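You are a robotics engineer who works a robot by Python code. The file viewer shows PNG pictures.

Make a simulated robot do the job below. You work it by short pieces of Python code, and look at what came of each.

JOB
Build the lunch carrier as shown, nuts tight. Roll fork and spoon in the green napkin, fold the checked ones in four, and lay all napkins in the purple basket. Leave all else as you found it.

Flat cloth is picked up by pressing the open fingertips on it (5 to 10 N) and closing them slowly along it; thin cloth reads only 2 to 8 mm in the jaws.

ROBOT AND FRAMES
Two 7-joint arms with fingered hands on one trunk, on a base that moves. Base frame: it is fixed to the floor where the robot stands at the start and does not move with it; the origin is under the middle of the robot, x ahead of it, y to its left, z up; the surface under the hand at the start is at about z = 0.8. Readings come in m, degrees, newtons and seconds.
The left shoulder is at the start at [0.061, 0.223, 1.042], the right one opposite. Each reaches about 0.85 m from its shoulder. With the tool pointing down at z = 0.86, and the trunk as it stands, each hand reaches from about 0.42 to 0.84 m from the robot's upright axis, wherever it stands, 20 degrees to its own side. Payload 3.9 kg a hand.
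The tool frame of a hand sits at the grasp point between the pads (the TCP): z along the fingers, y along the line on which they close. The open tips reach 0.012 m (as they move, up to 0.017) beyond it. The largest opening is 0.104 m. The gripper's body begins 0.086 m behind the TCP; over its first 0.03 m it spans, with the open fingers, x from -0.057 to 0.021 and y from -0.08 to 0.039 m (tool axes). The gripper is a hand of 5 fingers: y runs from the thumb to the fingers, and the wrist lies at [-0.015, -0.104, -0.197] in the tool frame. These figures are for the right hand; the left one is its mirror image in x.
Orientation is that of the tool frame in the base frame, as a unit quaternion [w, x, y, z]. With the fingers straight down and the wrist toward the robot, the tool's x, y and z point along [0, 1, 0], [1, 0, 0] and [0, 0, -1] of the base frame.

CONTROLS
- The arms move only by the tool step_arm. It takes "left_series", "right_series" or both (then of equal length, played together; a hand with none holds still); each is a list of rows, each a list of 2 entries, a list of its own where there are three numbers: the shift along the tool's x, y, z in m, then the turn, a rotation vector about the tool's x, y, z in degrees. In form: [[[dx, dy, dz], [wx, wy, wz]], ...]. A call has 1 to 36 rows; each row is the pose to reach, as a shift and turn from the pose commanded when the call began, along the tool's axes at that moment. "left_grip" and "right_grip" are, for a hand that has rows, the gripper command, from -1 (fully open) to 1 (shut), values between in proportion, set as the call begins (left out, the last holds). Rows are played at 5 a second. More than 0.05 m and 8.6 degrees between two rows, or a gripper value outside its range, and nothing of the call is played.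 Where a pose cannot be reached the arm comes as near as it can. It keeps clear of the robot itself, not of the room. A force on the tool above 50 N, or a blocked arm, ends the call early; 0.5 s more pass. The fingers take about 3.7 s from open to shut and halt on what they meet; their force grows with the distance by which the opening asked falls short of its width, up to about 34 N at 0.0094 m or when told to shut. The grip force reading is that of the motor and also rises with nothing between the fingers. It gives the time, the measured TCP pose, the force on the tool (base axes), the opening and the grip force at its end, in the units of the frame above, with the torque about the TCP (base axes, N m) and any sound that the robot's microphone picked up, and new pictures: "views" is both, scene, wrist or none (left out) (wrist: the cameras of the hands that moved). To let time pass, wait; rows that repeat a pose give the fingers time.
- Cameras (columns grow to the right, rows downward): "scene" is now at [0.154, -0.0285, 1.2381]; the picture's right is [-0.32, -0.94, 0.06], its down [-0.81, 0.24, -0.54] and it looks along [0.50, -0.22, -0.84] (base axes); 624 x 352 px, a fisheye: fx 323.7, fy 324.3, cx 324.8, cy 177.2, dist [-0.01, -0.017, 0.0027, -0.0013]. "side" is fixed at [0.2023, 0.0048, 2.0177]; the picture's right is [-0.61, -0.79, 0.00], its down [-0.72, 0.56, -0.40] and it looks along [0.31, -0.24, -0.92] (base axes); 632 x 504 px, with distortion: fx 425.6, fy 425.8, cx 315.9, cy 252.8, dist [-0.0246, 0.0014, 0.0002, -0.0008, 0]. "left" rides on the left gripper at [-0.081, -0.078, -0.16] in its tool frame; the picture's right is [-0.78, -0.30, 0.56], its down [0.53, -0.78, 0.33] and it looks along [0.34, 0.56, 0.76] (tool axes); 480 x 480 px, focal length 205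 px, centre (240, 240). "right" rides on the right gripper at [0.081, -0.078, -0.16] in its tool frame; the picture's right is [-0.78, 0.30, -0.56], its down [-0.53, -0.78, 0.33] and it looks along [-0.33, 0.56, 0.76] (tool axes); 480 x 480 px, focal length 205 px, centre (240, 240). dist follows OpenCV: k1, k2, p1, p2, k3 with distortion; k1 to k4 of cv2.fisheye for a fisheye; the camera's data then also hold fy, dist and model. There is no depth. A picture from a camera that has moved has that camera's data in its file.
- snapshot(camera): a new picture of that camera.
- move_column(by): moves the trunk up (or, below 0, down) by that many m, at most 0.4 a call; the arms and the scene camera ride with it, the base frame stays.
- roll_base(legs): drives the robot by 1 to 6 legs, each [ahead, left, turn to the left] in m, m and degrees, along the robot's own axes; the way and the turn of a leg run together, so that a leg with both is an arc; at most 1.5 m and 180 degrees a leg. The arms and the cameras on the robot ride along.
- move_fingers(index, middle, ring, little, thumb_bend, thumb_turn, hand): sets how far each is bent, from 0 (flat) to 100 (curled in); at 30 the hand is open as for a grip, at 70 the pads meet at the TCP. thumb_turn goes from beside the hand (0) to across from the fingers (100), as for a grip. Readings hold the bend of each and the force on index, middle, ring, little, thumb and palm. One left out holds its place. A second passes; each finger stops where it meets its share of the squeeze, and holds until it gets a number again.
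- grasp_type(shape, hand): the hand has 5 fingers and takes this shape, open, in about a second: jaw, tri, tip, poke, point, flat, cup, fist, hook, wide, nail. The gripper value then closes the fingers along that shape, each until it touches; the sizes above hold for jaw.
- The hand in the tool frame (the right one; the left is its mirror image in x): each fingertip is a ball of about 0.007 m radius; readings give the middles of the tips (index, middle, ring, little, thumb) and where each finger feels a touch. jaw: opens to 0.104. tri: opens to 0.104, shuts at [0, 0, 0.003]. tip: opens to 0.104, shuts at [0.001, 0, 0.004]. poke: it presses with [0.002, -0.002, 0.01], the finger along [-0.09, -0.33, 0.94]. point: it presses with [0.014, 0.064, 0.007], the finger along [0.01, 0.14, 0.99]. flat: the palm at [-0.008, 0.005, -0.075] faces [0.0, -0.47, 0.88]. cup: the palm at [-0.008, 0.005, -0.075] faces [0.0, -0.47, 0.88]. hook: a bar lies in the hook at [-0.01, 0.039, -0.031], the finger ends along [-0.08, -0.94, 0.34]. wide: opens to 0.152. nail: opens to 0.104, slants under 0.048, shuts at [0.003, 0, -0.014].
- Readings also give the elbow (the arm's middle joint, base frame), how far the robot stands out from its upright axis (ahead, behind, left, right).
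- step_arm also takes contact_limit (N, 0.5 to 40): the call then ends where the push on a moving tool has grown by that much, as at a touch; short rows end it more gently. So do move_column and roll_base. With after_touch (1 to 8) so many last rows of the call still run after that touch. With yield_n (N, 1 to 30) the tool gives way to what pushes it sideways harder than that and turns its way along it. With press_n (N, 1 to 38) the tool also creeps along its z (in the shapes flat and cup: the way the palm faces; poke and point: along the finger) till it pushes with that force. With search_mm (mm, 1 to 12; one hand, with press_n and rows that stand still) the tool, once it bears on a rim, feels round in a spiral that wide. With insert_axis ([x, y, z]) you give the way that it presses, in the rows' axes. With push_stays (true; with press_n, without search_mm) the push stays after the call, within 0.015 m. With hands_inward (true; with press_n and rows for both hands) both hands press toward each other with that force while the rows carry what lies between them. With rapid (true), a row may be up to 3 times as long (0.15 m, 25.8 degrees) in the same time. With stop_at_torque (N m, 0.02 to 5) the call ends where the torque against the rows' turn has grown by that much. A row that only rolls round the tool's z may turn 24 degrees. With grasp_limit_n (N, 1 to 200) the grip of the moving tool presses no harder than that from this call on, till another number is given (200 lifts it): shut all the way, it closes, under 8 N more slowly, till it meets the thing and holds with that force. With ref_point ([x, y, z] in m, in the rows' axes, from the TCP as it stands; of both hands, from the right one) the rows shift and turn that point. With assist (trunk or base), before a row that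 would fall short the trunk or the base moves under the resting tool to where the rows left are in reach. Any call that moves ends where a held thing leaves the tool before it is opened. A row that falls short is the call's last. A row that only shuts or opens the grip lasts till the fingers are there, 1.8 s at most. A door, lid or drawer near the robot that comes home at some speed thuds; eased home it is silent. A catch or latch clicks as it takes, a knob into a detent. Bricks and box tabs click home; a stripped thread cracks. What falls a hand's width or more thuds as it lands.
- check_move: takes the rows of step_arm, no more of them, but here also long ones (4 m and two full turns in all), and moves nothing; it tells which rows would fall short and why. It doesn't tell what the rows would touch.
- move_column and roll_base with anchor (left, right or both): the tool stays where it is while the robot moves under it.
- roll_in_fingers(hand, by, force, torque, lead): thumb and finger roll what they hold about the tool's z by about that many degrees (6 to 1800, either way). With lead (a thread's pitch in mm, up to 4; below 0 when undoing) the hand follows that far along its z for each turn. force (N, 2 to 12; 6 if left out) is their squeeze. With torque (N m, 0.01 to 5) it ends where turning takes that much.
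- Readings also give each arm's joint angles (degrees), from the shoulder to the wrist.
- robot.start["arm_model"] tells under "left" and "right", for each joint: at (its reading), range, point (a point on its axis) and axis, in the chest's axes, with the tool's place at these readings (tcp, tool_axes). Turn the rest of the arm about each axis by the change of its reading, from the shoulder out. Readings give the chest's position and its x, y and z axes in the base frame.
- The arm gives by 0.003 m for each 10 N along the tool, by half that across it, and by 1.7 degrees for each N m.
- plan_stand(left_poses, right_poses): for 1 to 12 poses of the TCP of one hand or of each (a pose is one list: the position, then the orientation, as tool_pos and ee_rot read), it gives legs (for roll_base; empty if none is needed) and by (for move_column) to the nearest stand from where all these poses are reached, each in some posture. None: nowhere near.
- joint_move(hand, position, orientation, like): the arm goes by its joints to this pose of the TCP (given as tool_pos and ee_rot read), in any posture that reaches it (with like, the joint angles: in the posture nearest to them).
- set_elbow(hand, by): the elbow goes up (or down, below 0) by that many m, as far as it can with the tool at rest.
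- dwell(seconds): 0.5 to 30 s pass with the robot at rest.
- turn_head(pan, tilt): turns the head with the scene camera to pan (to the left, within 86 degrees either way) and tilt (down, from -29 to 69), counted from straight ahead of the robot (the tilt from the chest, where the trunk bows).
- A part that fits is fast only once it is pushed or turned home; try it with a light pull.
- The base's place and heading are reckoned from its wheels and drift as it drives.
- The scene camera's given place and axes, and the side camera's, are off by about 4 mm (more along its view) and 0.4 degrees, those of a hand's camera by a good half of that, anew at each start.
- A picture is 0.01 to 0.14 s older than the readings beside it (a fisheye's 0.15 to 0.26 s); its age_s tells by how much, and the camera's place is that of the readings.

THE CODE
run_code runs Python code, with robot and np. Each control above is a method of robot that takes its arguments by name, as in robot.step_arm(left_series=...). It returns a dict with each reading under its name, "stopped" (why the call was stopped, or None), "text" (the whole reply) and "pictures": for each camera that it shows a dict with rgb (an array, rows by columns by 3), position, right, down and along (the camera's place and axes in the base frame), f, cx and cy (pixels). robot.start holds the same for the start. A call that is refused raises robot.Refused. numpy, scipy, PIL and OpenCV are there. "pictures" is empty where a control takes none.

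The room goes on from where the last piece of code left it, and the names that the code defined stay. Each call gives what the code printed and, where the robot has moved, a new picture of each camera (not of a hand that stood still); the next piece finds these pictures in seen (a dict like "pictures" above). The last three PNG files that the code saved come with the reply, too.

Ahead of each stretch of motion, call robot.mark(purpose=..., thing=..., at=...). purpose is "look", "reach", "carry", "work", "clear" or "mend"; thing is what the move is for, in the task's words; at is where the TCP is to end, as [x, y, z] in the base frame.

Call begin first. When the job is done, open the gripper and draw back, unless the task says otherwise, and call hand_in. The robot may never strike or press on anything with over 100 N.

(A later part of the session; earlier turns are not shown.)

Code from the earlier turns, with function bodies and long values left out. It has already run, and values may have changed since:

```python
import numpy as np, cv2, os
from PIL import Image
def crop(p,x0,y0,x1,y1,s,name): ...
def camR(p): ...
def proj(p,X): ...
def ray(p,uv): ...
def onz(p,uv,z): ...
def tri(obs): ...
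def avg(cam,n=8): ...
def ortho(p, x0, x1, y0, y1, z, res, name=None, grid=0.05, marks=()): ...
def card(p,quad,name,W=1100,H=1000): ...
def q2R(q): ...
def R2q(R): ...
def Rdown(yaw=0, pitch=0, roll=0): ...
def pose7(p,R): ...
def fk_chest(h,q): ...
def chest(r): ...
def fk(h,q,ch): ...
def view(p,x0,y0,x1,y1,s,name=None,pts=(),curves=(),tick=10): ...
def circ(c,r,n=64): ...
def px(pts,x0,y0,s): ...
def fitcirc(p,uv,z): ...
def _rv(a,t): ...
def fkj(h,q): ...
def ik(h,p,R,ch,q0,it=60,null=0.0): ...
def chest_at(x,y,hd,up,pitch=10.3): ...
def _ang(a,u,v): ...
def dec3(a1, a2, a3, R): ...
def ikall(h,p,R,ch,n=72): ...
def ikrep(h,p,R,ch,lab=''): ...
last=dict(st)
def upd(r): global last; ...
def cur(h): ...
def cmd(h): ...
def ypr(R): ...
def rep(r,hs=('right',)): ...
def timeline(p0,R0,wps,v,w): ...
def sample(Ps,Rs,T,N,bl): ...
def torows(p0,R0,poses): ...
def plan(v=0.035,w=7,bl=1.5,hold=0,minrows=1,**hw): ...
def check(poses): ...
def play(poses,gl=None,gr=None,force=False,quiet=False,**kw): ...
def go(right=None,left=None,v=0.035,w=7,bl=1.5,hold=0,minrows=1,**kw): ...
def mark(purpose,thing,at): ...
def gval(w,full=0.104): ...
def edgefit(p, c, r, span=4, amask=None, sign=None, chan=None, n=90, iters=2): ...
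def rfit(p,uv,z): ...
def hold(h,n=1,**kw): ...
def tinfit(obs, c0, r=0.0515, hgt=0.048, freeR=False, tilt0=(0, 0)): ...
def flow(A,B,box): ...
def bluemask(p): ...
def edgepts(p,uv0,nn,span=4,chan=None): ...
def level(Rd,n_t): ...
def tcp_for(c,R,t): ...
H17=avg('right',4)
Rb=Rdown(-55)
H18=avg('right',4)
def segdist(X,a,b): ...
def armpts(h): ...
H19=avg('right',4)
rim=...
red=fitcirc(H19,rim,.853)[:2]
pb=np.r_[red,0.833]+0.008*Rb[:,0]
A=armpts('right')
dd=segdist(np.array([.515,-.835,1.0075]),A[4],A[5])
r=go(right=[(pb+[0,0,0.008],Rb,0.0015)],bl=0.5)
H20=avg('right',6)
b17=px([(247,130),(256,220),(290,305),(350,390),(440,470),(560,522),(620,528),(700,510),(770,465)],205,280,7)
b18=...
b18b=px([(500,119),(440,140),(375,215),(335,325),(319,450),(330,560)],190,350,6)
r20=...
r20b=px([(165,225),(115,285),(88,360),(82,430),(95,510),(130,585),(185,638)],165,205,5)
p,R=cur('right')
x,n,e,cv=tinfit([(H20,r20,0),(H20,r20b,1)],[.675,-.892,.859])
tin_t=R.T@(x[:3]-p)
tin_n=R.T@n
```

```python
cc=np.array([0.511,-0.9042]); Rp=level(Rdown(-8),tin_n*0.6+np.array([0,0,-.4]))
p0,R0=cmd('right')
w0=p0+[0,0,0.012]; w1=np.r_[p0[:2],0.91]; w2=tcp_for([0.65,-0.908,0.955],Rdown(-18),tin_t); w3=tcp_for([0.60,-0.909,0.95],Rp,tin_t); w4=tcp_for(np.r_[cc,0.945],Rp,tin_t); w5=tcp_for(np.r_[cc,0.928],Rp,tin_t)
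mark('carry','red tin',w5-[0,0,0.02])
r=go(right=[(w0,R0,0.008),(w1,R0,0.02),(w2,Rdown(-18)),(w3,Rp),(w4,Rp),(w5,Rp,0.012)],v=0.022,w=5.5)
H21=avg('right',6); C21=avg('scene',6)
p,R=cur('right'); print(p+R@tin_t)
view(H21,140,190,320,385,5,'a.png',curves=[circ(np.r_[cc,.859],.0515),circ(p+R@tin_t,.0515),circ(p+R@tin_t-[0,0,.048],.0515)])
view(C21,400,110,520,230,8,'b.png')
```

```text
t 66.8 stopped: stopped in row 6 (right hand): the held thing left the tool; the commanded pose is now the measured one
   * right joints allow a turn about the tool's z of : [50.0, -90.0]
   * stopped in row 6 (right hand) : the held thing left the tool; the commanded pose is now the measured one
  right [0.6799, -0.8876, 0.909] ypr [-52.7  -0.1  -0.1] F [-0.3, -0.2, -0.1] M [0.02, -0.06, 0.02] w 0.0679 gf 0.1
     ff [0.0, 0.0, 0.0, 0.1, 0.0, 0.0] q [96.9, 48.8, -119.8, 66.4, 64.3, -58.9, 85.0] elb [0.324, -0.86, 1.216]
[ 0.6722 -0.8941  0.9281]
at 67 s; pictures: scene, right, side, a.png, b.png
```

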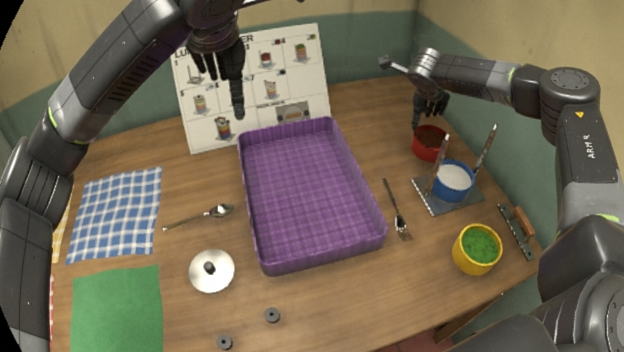

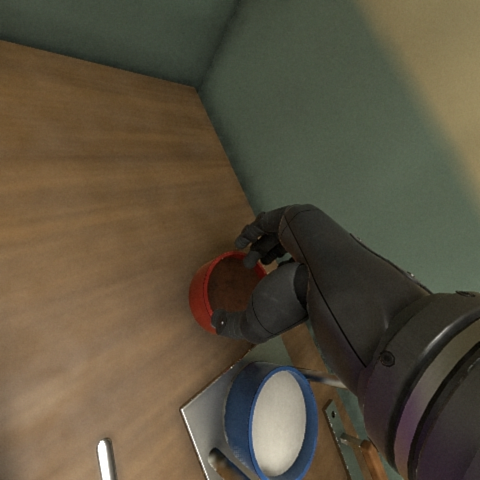

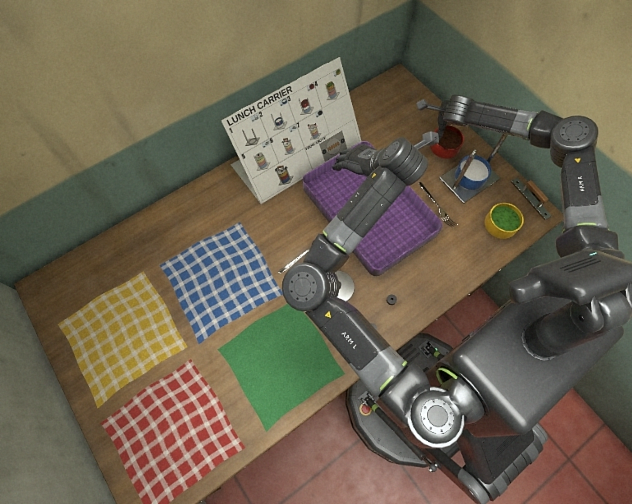

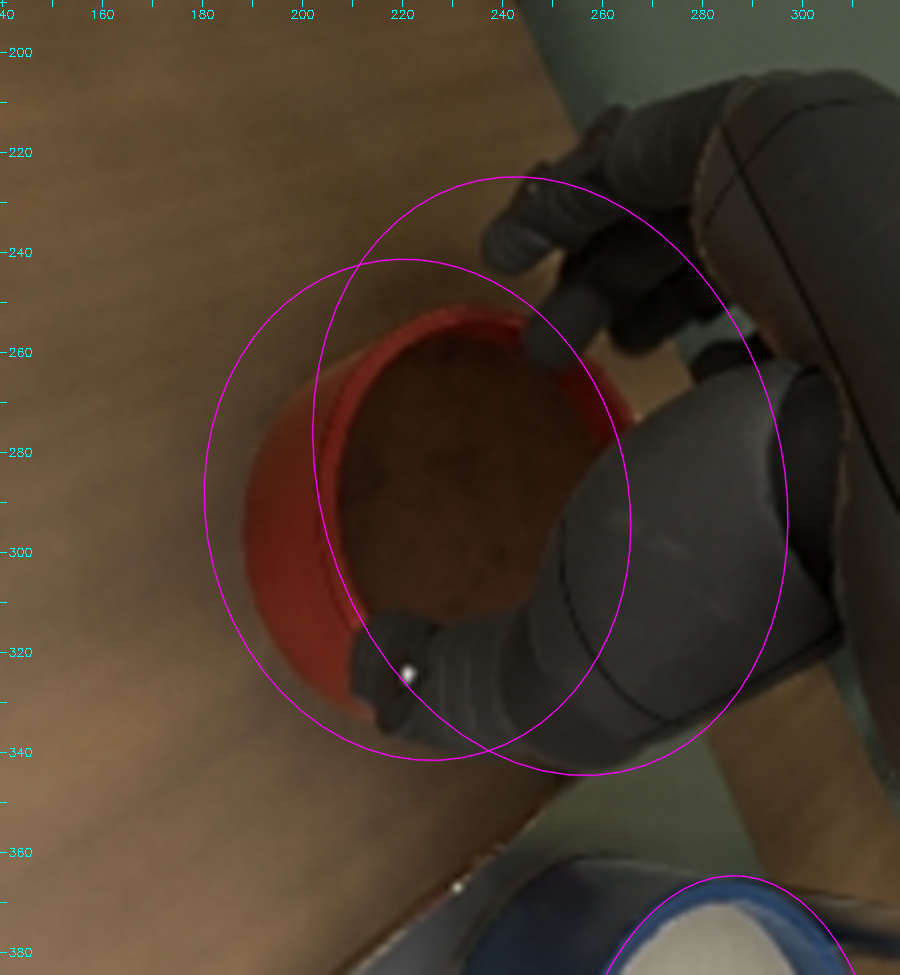

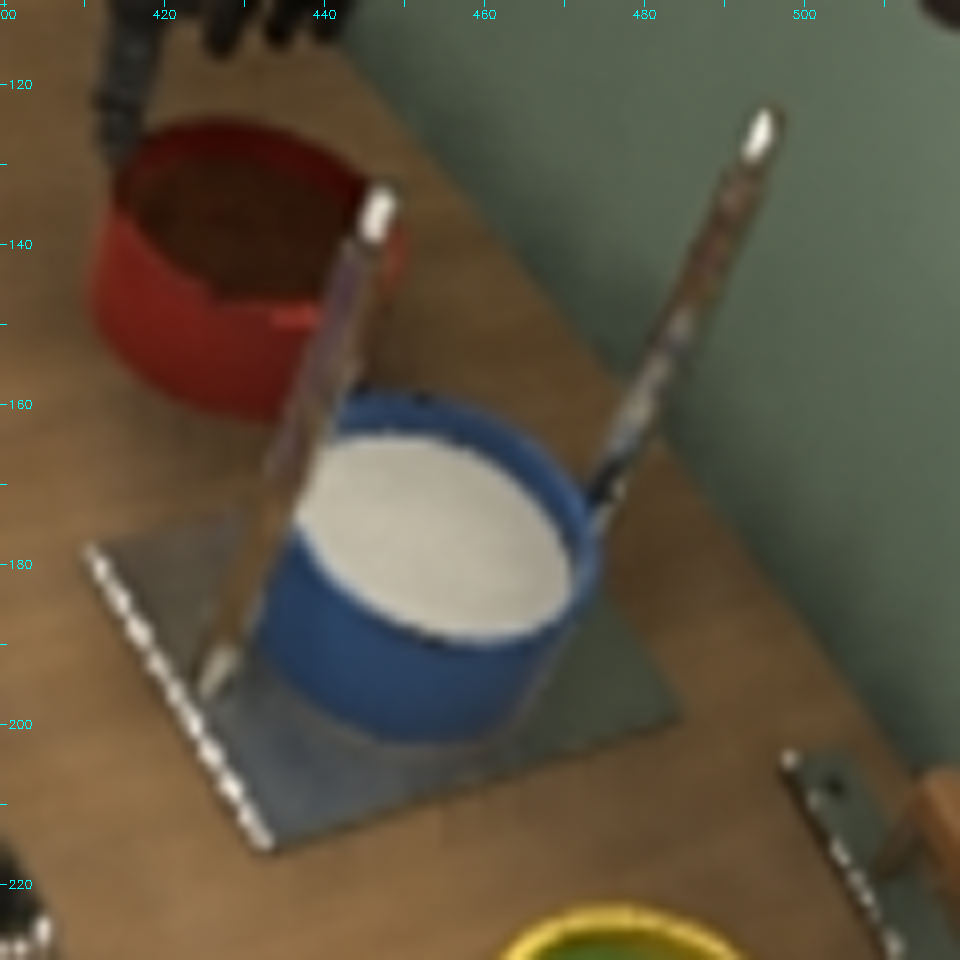

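```python
rim=px([(465,305),(410,320),(360,365),(325,435),(313,510),(322,590),(520,318),(605,372),(633,420)],140,190,5)
rb_=px([(290,395),(255,455),(244,530),(255,600),(290,665),(345,708)],140,190,5)
print(fitcirc(H21,rim,.853),fitcirc(H21,rb_,.805))
x,n,e,cv=tinfit([(H21,rim,0),(H21,rb_,1)],[.655,-.9,.853],r=.0517); print(x,e)
red=fitcirc(H21,rim,.853)[:2]
Rb=Rdown(-68,3)
pb=np.r_[red,0.853]-Rb@np.array([-0.0085,0.001,-0.0125])
print(pb)
mark('mend','red tin',pb)
r=go(right=[(pb+[0,0,0.05],Rb)],gr=gval(0.128,0.152),minrows=9,grasp_limit_n=26)
H22=avg('right',4); view(H22,165,205,320,375,5,'a.png',curves=[circ(np.r_[red,.853],.0518),circ(np.r_[red,.805],.0515)])
```

```text
[ 0.6565 -0.9248  0.0524  0.0006] [ 0.6575 -0.9284  0.053   0.0002]
[ 0.6571 -0.9264  0.8503 -0.0359 -0.0152] 0.46586001915473507
[ 0.6643 -0.9213  0.8405]
t 69.4 stopped: None
   * right joints allow a turn about the tool's z of : [40.0, -60.0]
  right [0.6643, -0.921, 0.8907] ypr [-68.    3.1   0.3] F [-0.3, 0.0, -0.3] M [-0.02, -0.05, 0.01] w 0.1287 gf 0.1
     ff [0.0, 0.0, 0.0, 0.0, 0.1, 0.0] q [93.8, 47.8, -120.1, 63.4, 60.7, -65.2, 99.1] elb [0.328, -0.856, 1.203]
at 69 s; pictures: scene, right, side, a.png
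```

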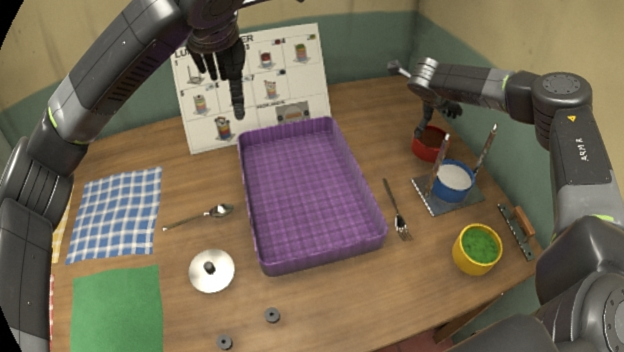

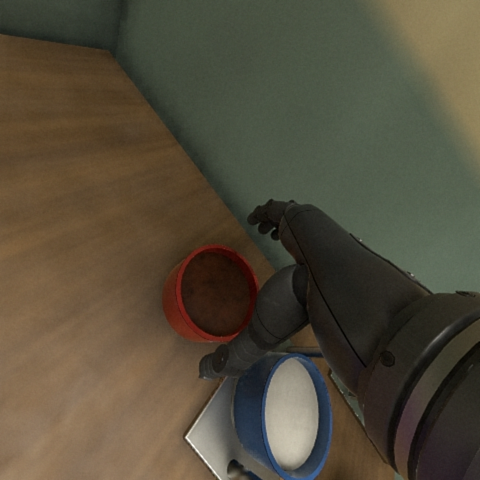

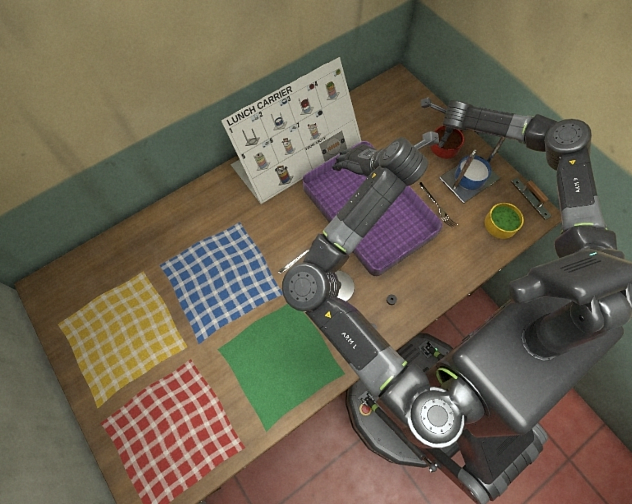

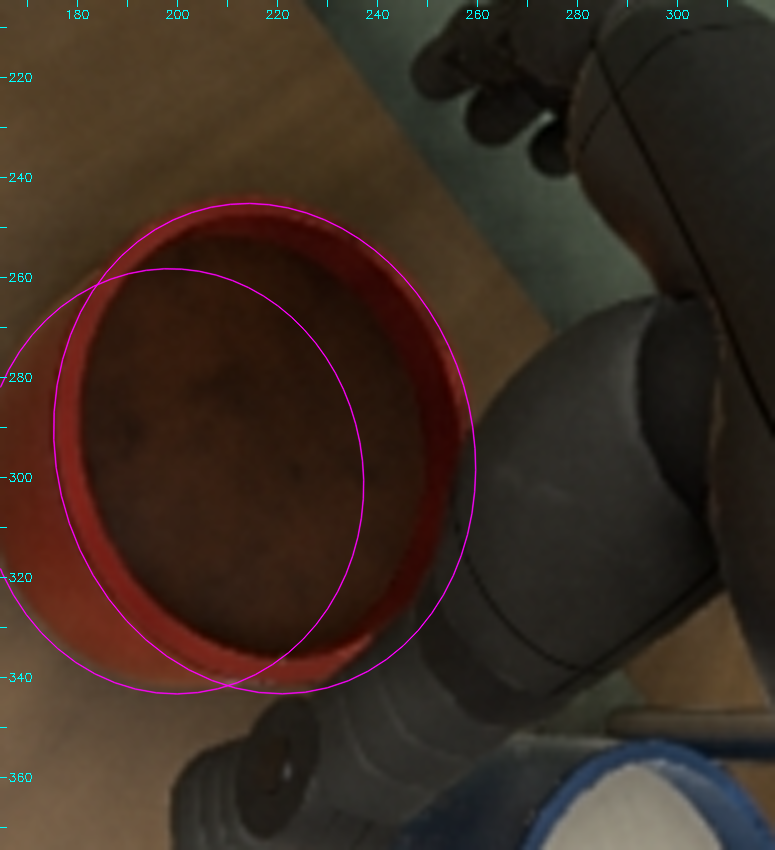

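```python
uv=edgefit(H22,np.r_[red,.853],.052,chan=[-1,1,0],amask=lambda a:(a<20)|(a>240),span=3); print(rfit(H22,uv,.853))
red=red+0.0012*Rb[:2,1]
pb=np.r_[red,0.853]-Rb@np.array([-0.0085,0.001,-0.0125])
r=go(right=[(pb,Rb)],v=0.02,gr=gval(0.12,0.152))
A=armpts('right'); print('forearm axis to rod tip',segdist(np.array([.515,-.835,1.0075]),A[4],A[5]),last['right_bend'])
r=upd(robot.move_fingers(hand='right',middle=44,ring=46,thumb_bend=52)); rep(r); print(last['right_fingertips'],last['right_bend'])
r=upd(robot.dwell(seconds=1.0)); rep(r); print(last['right_fingertips'],last['right_bend'])
```

```text
[ 0.6575 -0.926   0.0518  0.0001]
t 70.7 stopped: None
   * right joints allow a turn about the tool's z of : [30.0, -50.0]
  right [0.6643, -0.9224, 0.8407] ypr [-67.8   3.1   0.1] F [-0.2, -0.1, -0.2] M [0.0, -0.03, 0.01] w 0.1201 gf 0.0
     ff [0.0, 0.1, 0.0, 0.0, 0.1, 0.1] q [87.8, 44.5, -121.4, 57.6, 60.9, -59.8, 101.3] elb [0.339, -0.843, 1.178]
forearm axis to rod tip 0.06856521135400337 [26.0, 26.0, 25.0, 19.0, 0.0, 98.0]
t 72.2 stopped: None
   * left_mean force : [-0.03, 0.24, 0.06]
   * right_mean force : [-0.33, 0.08, 0.37]
   * right_touch : [None, [-0.0111, 0.0529, 0.0032], [-0.0262, 0.0498, -0.0002], None, [0.0075, -0.0469, -0.002]]
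  right [0.6648, -0.9224, 0.8414] ypr [-67.8   2.8   0.1] F [0.2, -0.8, 2.0] M [0.22, 0.04, 0.02] w 0.1041 gf 21.4
     ff [0.1, 12.2, 9.8, 0.0, 21.1, 0.1] q [87.8, 44.5, -121.2, 57.4, 61.2, -59.7, 100.9] elb [0.339, -0.843, 1.178]
[[0.0066, 0.0669, -0.0021], [-0.0129, 0.0569, 0.0033], [-0.0302, 0.0524, 0.0007], [-0.043, 0.0649, -0.025], [0.0077, -0.0523, 0.0029]] [26.0, 32.0, 35.0, 19.0, 40.0, 94.0]
t 73.2 stopped: None
   * left_mean force : [0.02, 0.24, 0.04]
   * right_mean force : [0.3, -1.33, 1.8]
   * right_touch : [None, [-0.0111, 0.0535, 0.0022], [-0.0268, 0.0501, 0.0005], None, [0.0065, -0.0451, -0.0035]]
  right [0.6647, -0.9224, 0.8415] ypr [-67.9   2.7   0.1] F [0.3, -1.5, 2.0] M [0.17, 0.03, 0.02] w 0.103 gf 22.5
     ff [0.0, 12.9, 10.1, 0.1, 21.6, 0.0] q [87.8, 44.6, -121.2, 57.4, 61.3, -59.7, 100.8] elb [0.339, -0.843, 1.178]
[[0.0066, 0.0669, -0.0021], [-0.0122, 0.0579, 0.003], [-0.0297, 0.0545, 0.0003], [-0.043, 0.0649, -0.025], [0.0094, -0.0502, 0.0026]] [26.0, 31.0, 34.0, 19.0, 42.0, 94.0]
at 73 s; pictures: scene, right, side
```

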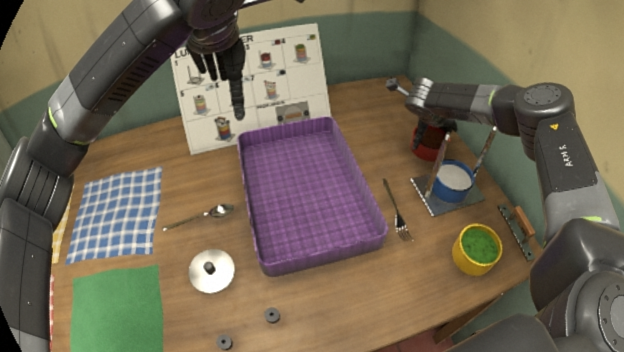

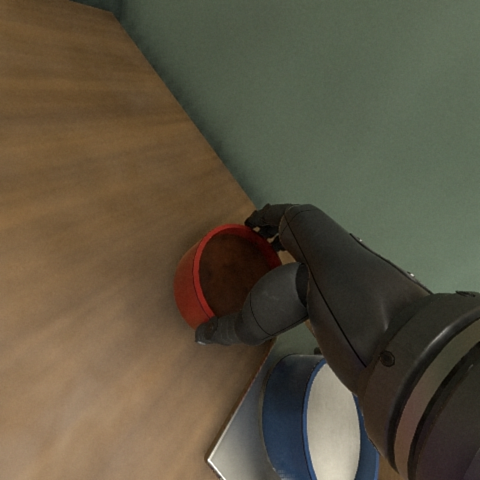

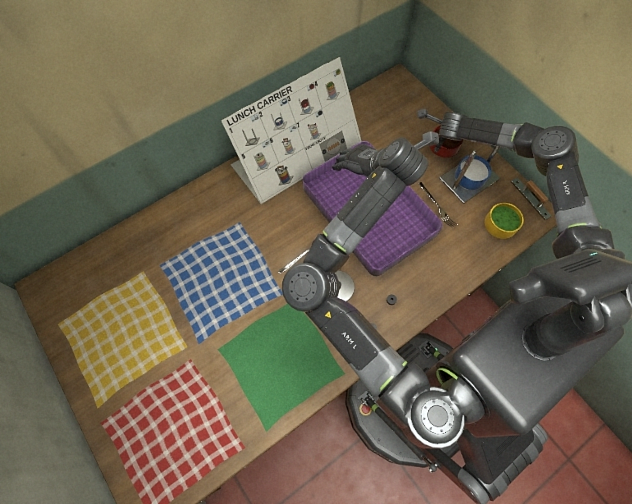

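```python
r=upd(robot.move_fingers(hand='right',index=35,thumb_turn=100)); rep(r); print(last['right_fingertips'],last['right_bend'])
r=upd(robot.dwell(seconds=1.0)); rep(r); print(last['right_fingertips'],last['right_bend'])
```

```text
t 74.1 stopped: None
   * left_mean force : [0.01, 0.24, 0.04]
   * right_mean force : [-0.09, -0.93, 1.89]
   * right_touch : [[0.006, 0.0536, -0.0088], [-0.0113, 0.0534, 0.0025], [-0.0272, 0.0491, 0.0], None, [0.0033, -0.0471, -0.0056]]
  right [0.6638, -0.9228, 0.8415] ypr [-68.    3.    0.2] F [-1.7, -0.7, 1.9] M [0.02, -0.1, 0.01] w 0.0975 gf 26.0
     ff [7.4, 9.6, 9.1, 0.1, 25.6, 0.0] q [87.8, 44.6, -121.3, 57.6, 61.0, -59.7, 101.2] elb [0.339, -0.844, 1.178]
[[0.007, 0.0591, 0.0025], [-0.0123, 0.0565, 0.003], [-0.029, 0.0545, 0.0008], [-0.043, 0.0649, -0.025], [0.0023, -0.0532, 0.003]] [31.0, 31.0, 34.0, 19.0, 43.0, 96.0]
t 75.1 stopped: None
   * left_mean force : [-0.09, 0.23, 0.01]
   * right_mean force : [-1.03, 0.28, 1.73]
   * right_touch : [[0.0063, 0.0515, -0.0096], [-0.0109, 0.0529, 0.0042], [-0.0269, 0.0495, 0.0012], None, [0.0025, -0.0499, -0.0009]]
  right [0.6651, -0.9215, 0.8413] ypr [-67.8   3.1   0.1] F [-0.7, 1.2, 1.6] M [-0.12, -0.08, 0.01] w 0.0967 gf 21.9
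     ff [5.6, 8.4, 7.8, 0.1, 21.7, 0.0] q [87.8, 44.4, -121.3, 57.5, 60.9, -59.8, 101.2] elb [0.34, -0.842, 1.178]
[[0.007, 0.0572, 0.0018], [-0.0118, 0.0559, 0.0029], [-0.0288, 0.0537, 0.0009], [-0.043, 0.0649, -0.025], [0.0042, -0.0541, 0.0016]] [32.0, 32.0, 35.0, 19.0, 39.0, 96.0]
at 75 s; pictures: scene, right, side
```

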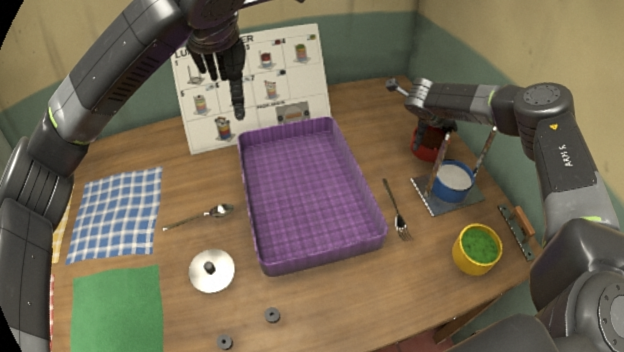

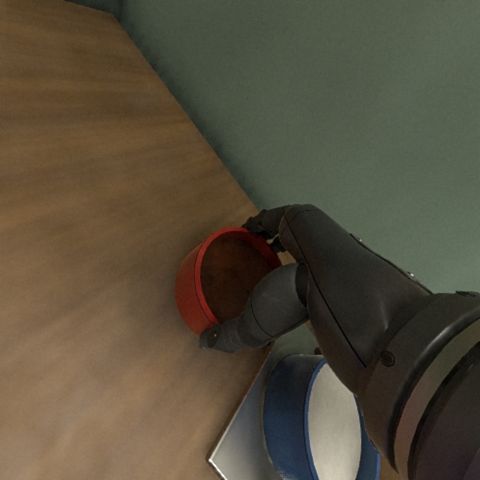

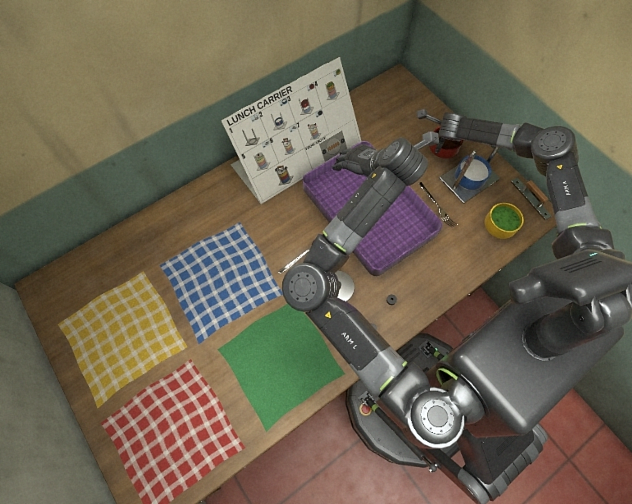

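```python
H23=avg('right',4)
mark('carry','red tin',pb+[0,0,0.08])
r=go(right=[(pb+[0,0,0.006],Rb,0.003),(pb+[0,0,0.017],Rb,0.011)],bl=0.5,hold=2); print(last['right_fingertips'],last['right_bend'])
H24=avg('right',4)
a=view(H23,165,205,300,365,5); b=view(H24,165,205,300,365,5); Image.fromarray(np.hstack([a,b])).save('a.png')
```

```text
t 76.4 stopped: None
   * left_mean force : [-0.05, 0.17, 0.14]
   * right_mean force : [-0.61, 0.07, -3.48]
   * right_touch : [[0.0059, 0.0518, -0.0087], [-0.011, 0.0522, 0.0034], [-0.0268, 0.05, 0.0008], None, [0.0036, -0.0488, -0.0035]]
   * right joints allow a turn about the tool's z of : [40.0, -50.0]
  right [0.6648, -0.922, 0.8576] ypr [-67.8   3.1   0.1] F [-0.6, 0.1, -3.6] M [-0.02, -0.11, 0.03] w 0.0967 gf 24.6
     ff [6.4, 9.2, 8.7, 0.0, 23.8, 0.1] q [89.8, 45.8, -120.7, 59.8, 60.7, -61.7, 100.5] elb [0.335, -0.848, 1.187]
[[0.007, 0.0572, 0.0018], [-0.0122, 0.0556, 0.0037], [-0.0288, 0.0537, 0.0009], [-0.043, 0.0649, -0.025], [0.0036, -0.0545, 0.0037]] [32.0, 32.0, 35.0, 19.0, 41.0, 96.0]
at 76 s; pictures: scene, right, side, a.png
```

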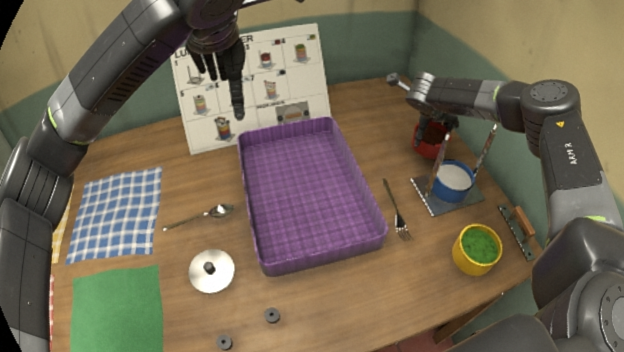

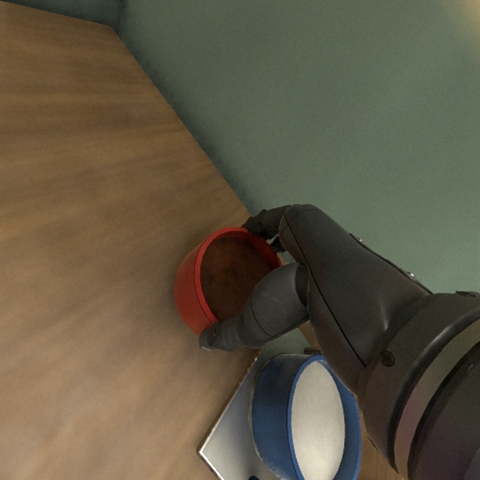

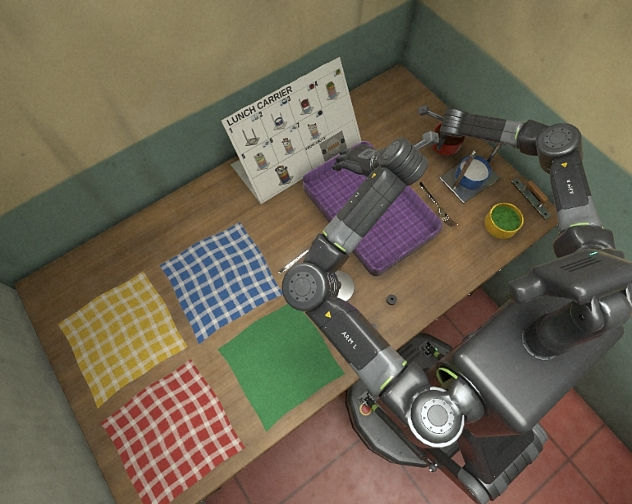

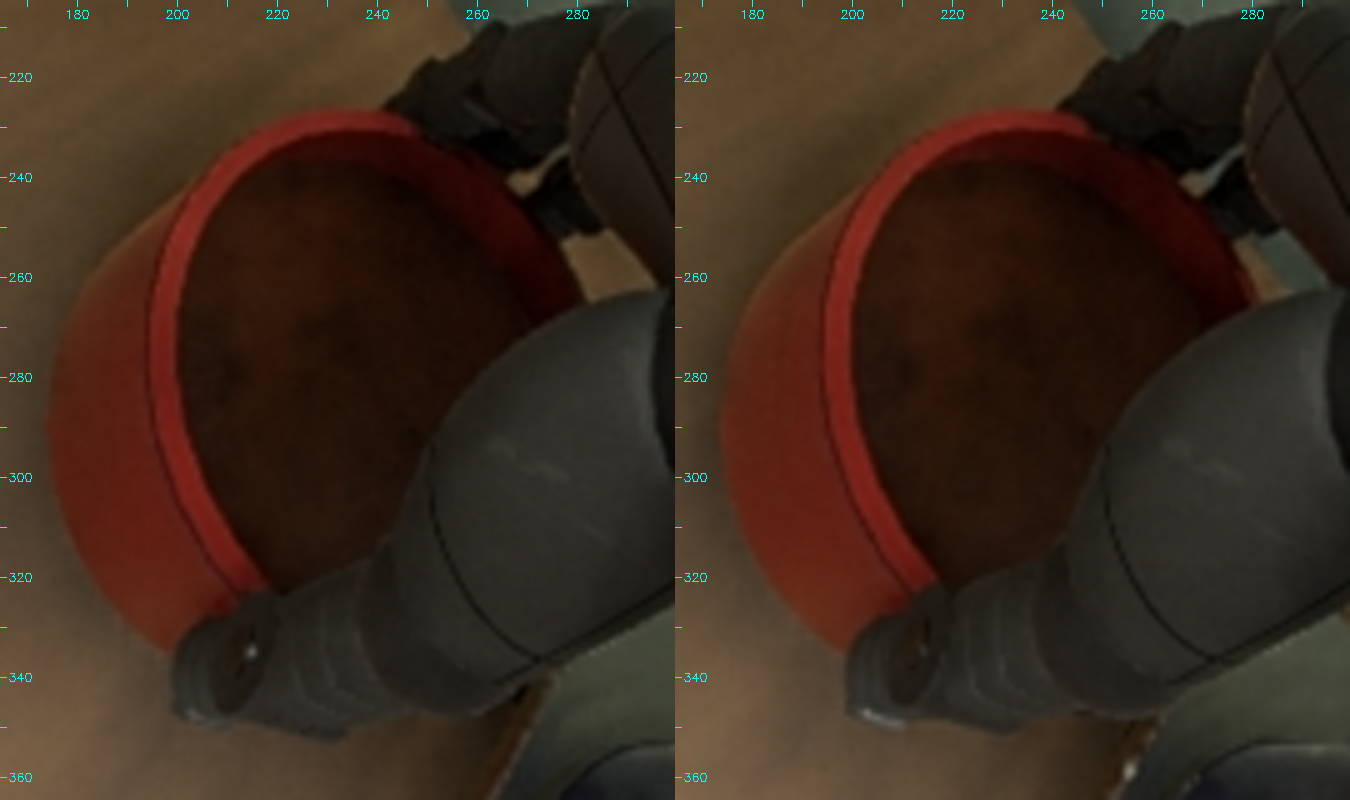

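```python
r24=px(np.array([(1020,108),(955,122),(895,160),(850,220),(826,290),(820,360),(828,440),(855,525),(900,595),(1060,112),(1200,202),(1235,245),(1257,295)])-[675,0],165,205,5)
r24b=px(np.array([(790,255),(745,310),(724,380),(721,440),(735,515),(770,585),(825,642)])-[675,0],165,205,5)
p,R=cur('right')
x,n,e,cv=tinfit([(H24,r24,0),(H24,r24b,1)],np.r_[red,.868],r=.0517); print('red',x,n,e)
tin_t=R.T@(x[:3]-p); tin_n=R.T@n; print(tin_t,tin_n)
nt=(tin_n+R.T@[0,0,1.])/2
Rp=level(Rdown(-8,3),nt); Rm=level(Rdown(-22,3),nt); print(ypr(Rp))
p0,R0=cmd('right')
w1=p0+[0,0,0.04]; w2=tcp_for([0.64,-0.912,0.935],Rm,tin_t); w3=tcp_for([0.60,-0.909,0.937],Rp,tin_t); w4=tcp_for(np.r_[cc,0.933],Rp,tin_t); w5=tcp_for(np.r_[cc,0.927],Rp,tin_t)
mark('carry','red tin',w5-[0,0,0.02])
r=go(right=[(w1,R0,0.012),(w2,Rm),(w3,Rp),(w4,Rp),(w5,Rp,0.008)],v=0.016,w=5)
print(last['right_fingertips'],last['right_bend'])
H25=avg('right',6); C25=avg('scene',6)
p,R=cur('right'); print(p+R@tin_t)
view(H25,140,190,320,385,5,'a.png',curves=[circ(np.r_[cc,.859],.0515),circ(p+R@tin_t,.0515),circ(p+R@tin_t-[0,0,.048],.0515)])
view(C25,400,110,520,230,8,'b.png')
```

```text
red [ 0.6588 -0.9245  0.8675 -0.0329 -0.0105] [-0.0105  0.0329  0.9994] 0.4163832575682331
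[-0.0065  0.0006 -0.0099] [ 0.0045  0.0189 -0.9998]
[-8.   2.1  0.2]
t 81.7 stopped: None
   * right_touch : [[0.0058, 0.0524, -0.0073], [-0.0109, 0.0518, 0.0042], [-0.0266, 0.049, 0.0011], None, [0.0038, -0.0476, -0.0001]]
   * right joints allow a turn about the tool's z of : [150.0, -170.0]
  right [0.5111, -0.8978, 0.9172] ypr [-8.2  2.2  0.2] F [-0.2, -0.1, -3.1] M [0.04, -0.01, 0.01] w 0.0967 gf 21.4
     ff [5.9, 8.4, 8.2, 0.1, 21.5, 0.0] q [105.0, 90.4, -120.2, 105.4, 62.0, -39.9, 37.3] elb [0.112, -0.953, 1.196]
[[0.007, 0.0572, 0.0018], [-0.0122, 0.0556, 0.0037], [-0.0288, 0.0537, 0.0009], [-0.043, 0.0649, -0.025], [0.0041, -0.0531, 0.0018]] [32.0, 32.0, 35.0, 19.0, 39.0, 96.0]
[ 0.5104 -0.9043  0.927 ]
at 82 s; pictures: scene, right, side, a.png, b.png
```

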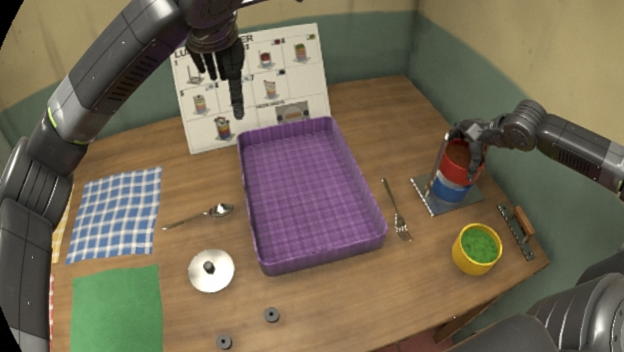

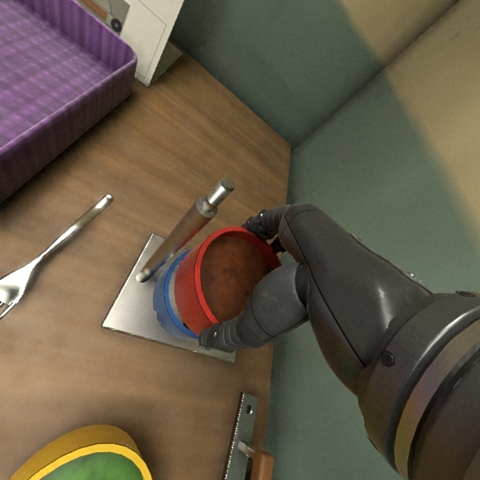

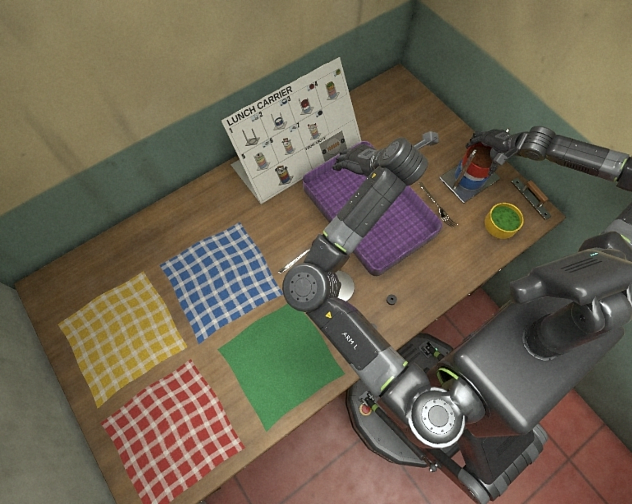

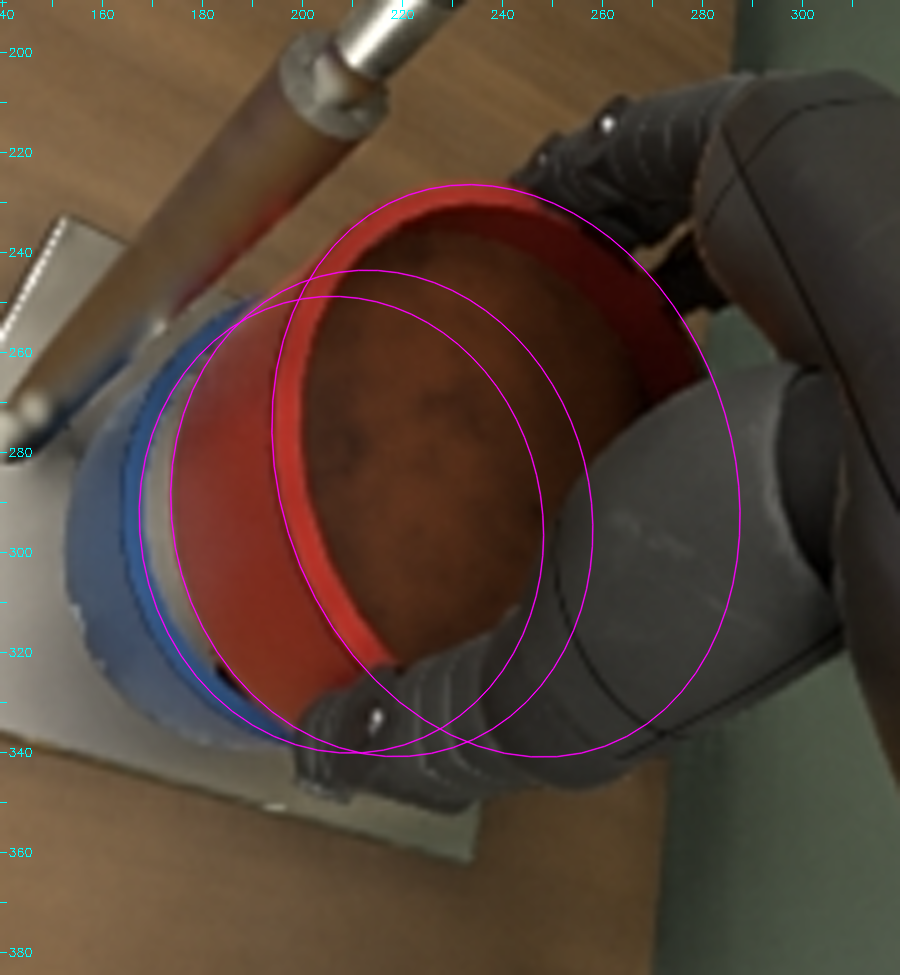

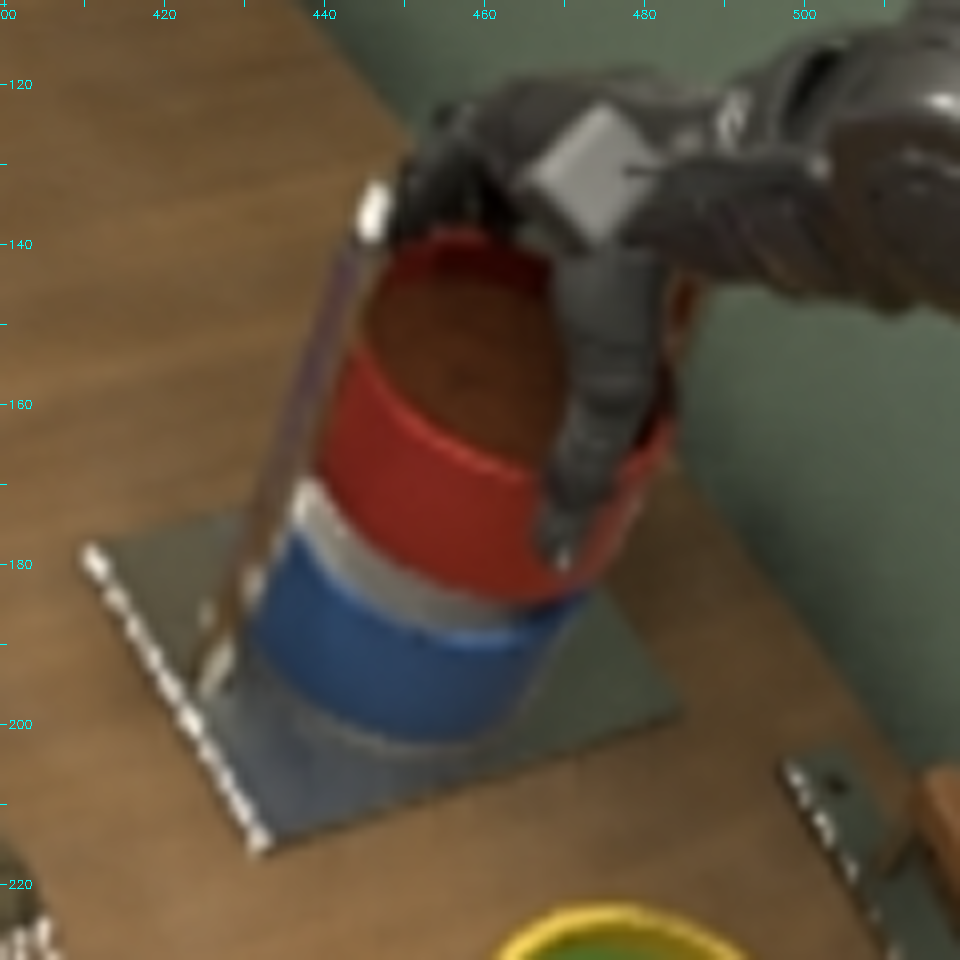

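```python
view(H25,145,235,225,350,9,'a.png')
view(H22,220,340,345,480,7,'b.png',curves=[circ(np.r_[cc,.859],.0515)])
for z in(.803,.806): 
    X=onz(H25,np.array([px((64,214),140,190,5),px((473,862),140,190,5),(102.5,327.)]),z); print(z,X[:,:2].ravel(),(X[0]+X[1])[:2]/2)
```

```text
0.803 [ 0.5769 -0.8216  0.4475 -0.9857  0.4537 -0.8175] [ 0.5122 -0.9036]
0.806 [ 0.5754 -0.8214  0.4474 -0.9837  0.4535 -0.8174] [ 0.5114 -0.9026]
at 82 s; pictures: a.png, b.png
```

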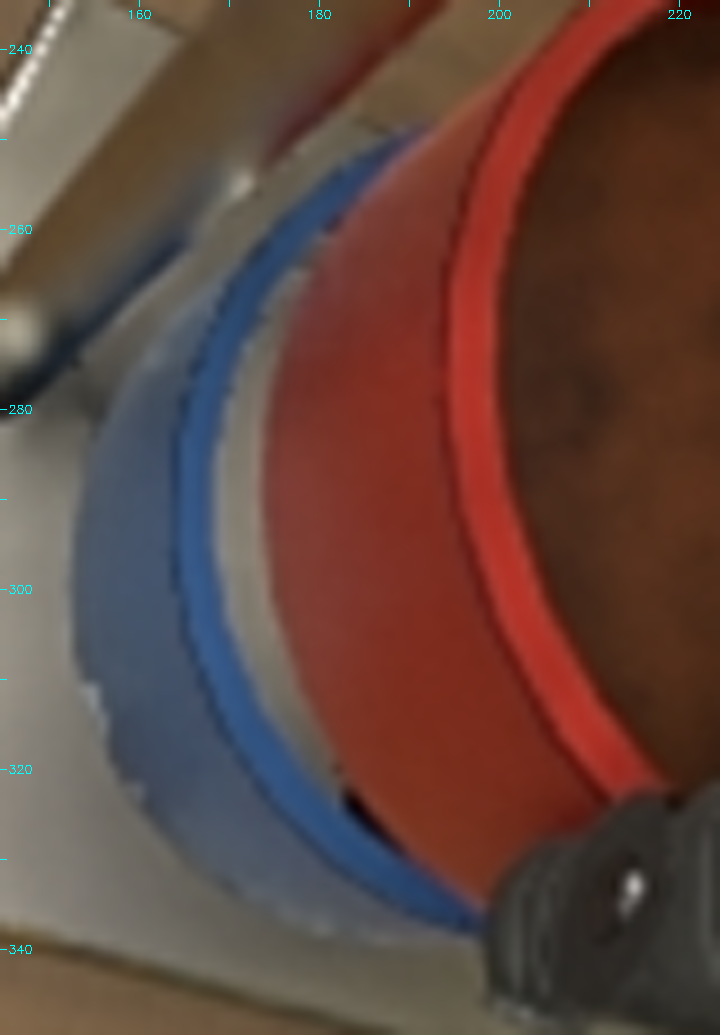

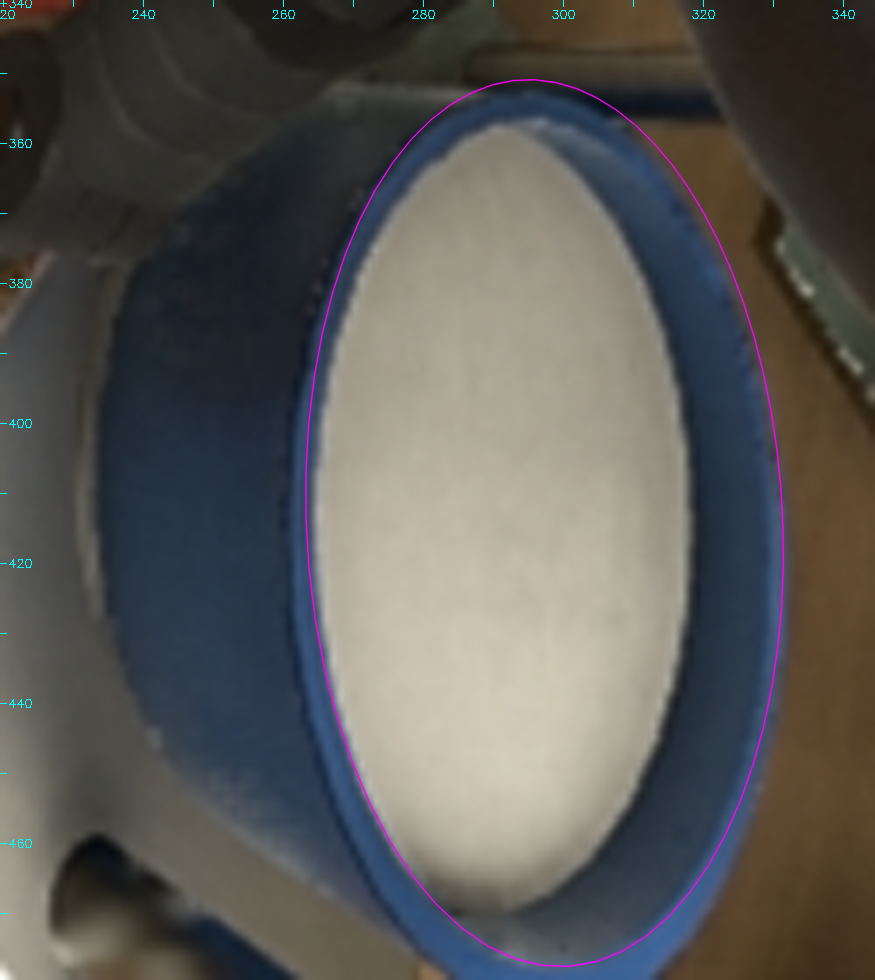

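```python
b25=px([(410,130),(340,160),(275,215),(225,285),(190,375),(172,480),(175,590),(200,690),(250,785),(320,860),(400,912),(470,935)],145,235,9)
b25b=px([(100,420),(78,500),(73,590),(85,680),(125,780),(190,865),(270,918),(350,937)],145,235,9)
b22=px([(520,88),(440,105),(370,180),(320,290),(295,420),(288,550),(298,680),(330,800),(385,915),(600,110),(680,190),(740,310),(778,460),(790,600),(775,750),(735,875),(680,960)],220,340,7)
b22b=px([(150,225),(112,330),(97,460),(103,590),(135,700)],220,340,7)
for obs in ([(H25,b25,0),(H25,b25b,1),(H22,b22,0),(H22,b22b,1)],[(H25,b25,0),(H22,b22,0),(H18,b18,0)]):
    x,n,e,cv=tinfit(obs,[.511,-.902,.858],r=.0517); print('blue',x,n,e)
print([ (z,fitcirc(H25,b25,z),fitcirc(H22,b22,z)) for z in(.857,.859,.861)])
r25=px([(575,0),(520,65),(475,160),(450,270),(445,390),(455,510),(485,620),(535,725),(605,812)],145,235,9)
r25=np.vstack([r25,px([(465,183),(400,198),(510,187),(660,290),(705,375)],140,190,5)])
r25b=px([(335,225),(290,315),(266,420),(263,520),(280,630),(320,735),(385,830),(470,900)],145,235,9)
x,n,e,cv=tinfit([(H25,r25,0),(H25,r25b,1)],np.r_[cc,.927],r=.0517); print('red',x,n,e,'foot',x[:3]-0.052*n)
```

```text
blue [ 0.5115 -0.8996  0.8604 -0.0216  0.0172] [0.0172 0.0216 0.9996] 0.826973440594837
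blue [ 0.5113 -0.8998  0.8601 -0.0144  0.0189] [0.0189 0.0144 0.9997] 0.8767389612758085
[(0.857, array([ 0.5122, -0.9017,  0.0532,  0.0003]), array([ 0.5081, -0.9016,  0.0541,  0.0005])), (0.859, array([ 0.5116, -0.9008,  0.0527,  0.0003]), array([ 0.5102, -0.9007,  0.0535,  0.0005])), (0.861, array([ 0.5109, -0.8999,  0.0522,  0.0003]), array([ 0.5123, -0.8997,  0.053 ,  0.0005]))]
red [ 0.51   -0.9042  0.9266  0.0027 -0.0119] [-0.0119 -0.0027  0.9999] 0.512005511135268 foot [ 0.5107 -0.904   0.8746]
at 82 s; pictures: none, as the robot has not moved
```

```python
p0,R0=cmd('right'); d=np.array([0.0006,0.0034,0])
mark('carry','red tin',p0+d-[0,0,0.02])
r=go(right=[(p0+d-[0,0,0.008],R0,0.005),(p0+d-[0,0,0.026],R0,0.002)],bl=0.5,contact_limit=5)
p,R=cur('right'); print('rim',p+R@tin_t)
H26=avg('right',6); C26=avg('scene',6)
view(H26,140,190,320,385,5,'a.png'); view(C26,400,110,520,230,8,'b.png')
```

```text
t 84.3 stopped: stopped in row 11 (right hand): the force on the tool changed by as much as was asked; the commanded pose now lies on the row's line, as far along as the tool got
   * right_touch : [[0.006, 0.0516, -0.0091], [-0.0109, 0.0519, 0.0043], [-0.0275, 0.0488, 0.0018], None, [0.0033, -0.048, -0.0004]]
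   * right joints allow a turn about the tool's z of : [150.0, -10.0]
   * stopped in row 11 (right hand) : the force on the tool changed by as much as was asked; the commanded pose now lies on the row's line, as far along as the tool got
  right [0.5122, -0.894, 0.8992] ypr [-8.3  2.4  0.1] F [-0.9, 0.3, -1.1] M [-0.04, -0.14, -0.02] w 0.0967 gf 21.4
     ff [5.8, 8.3, 7.9, 0.0, 21.7, 0.0] q [102.4, 88.9, -121.3, 104.8, 58.4, -36.8, 41.4] elb [0.12, -0.953, 1.197]
rim [ 0.5114 -0.9005  0.9091]
at 84 s; pictures: scene, right, side, a.png, b.png
```

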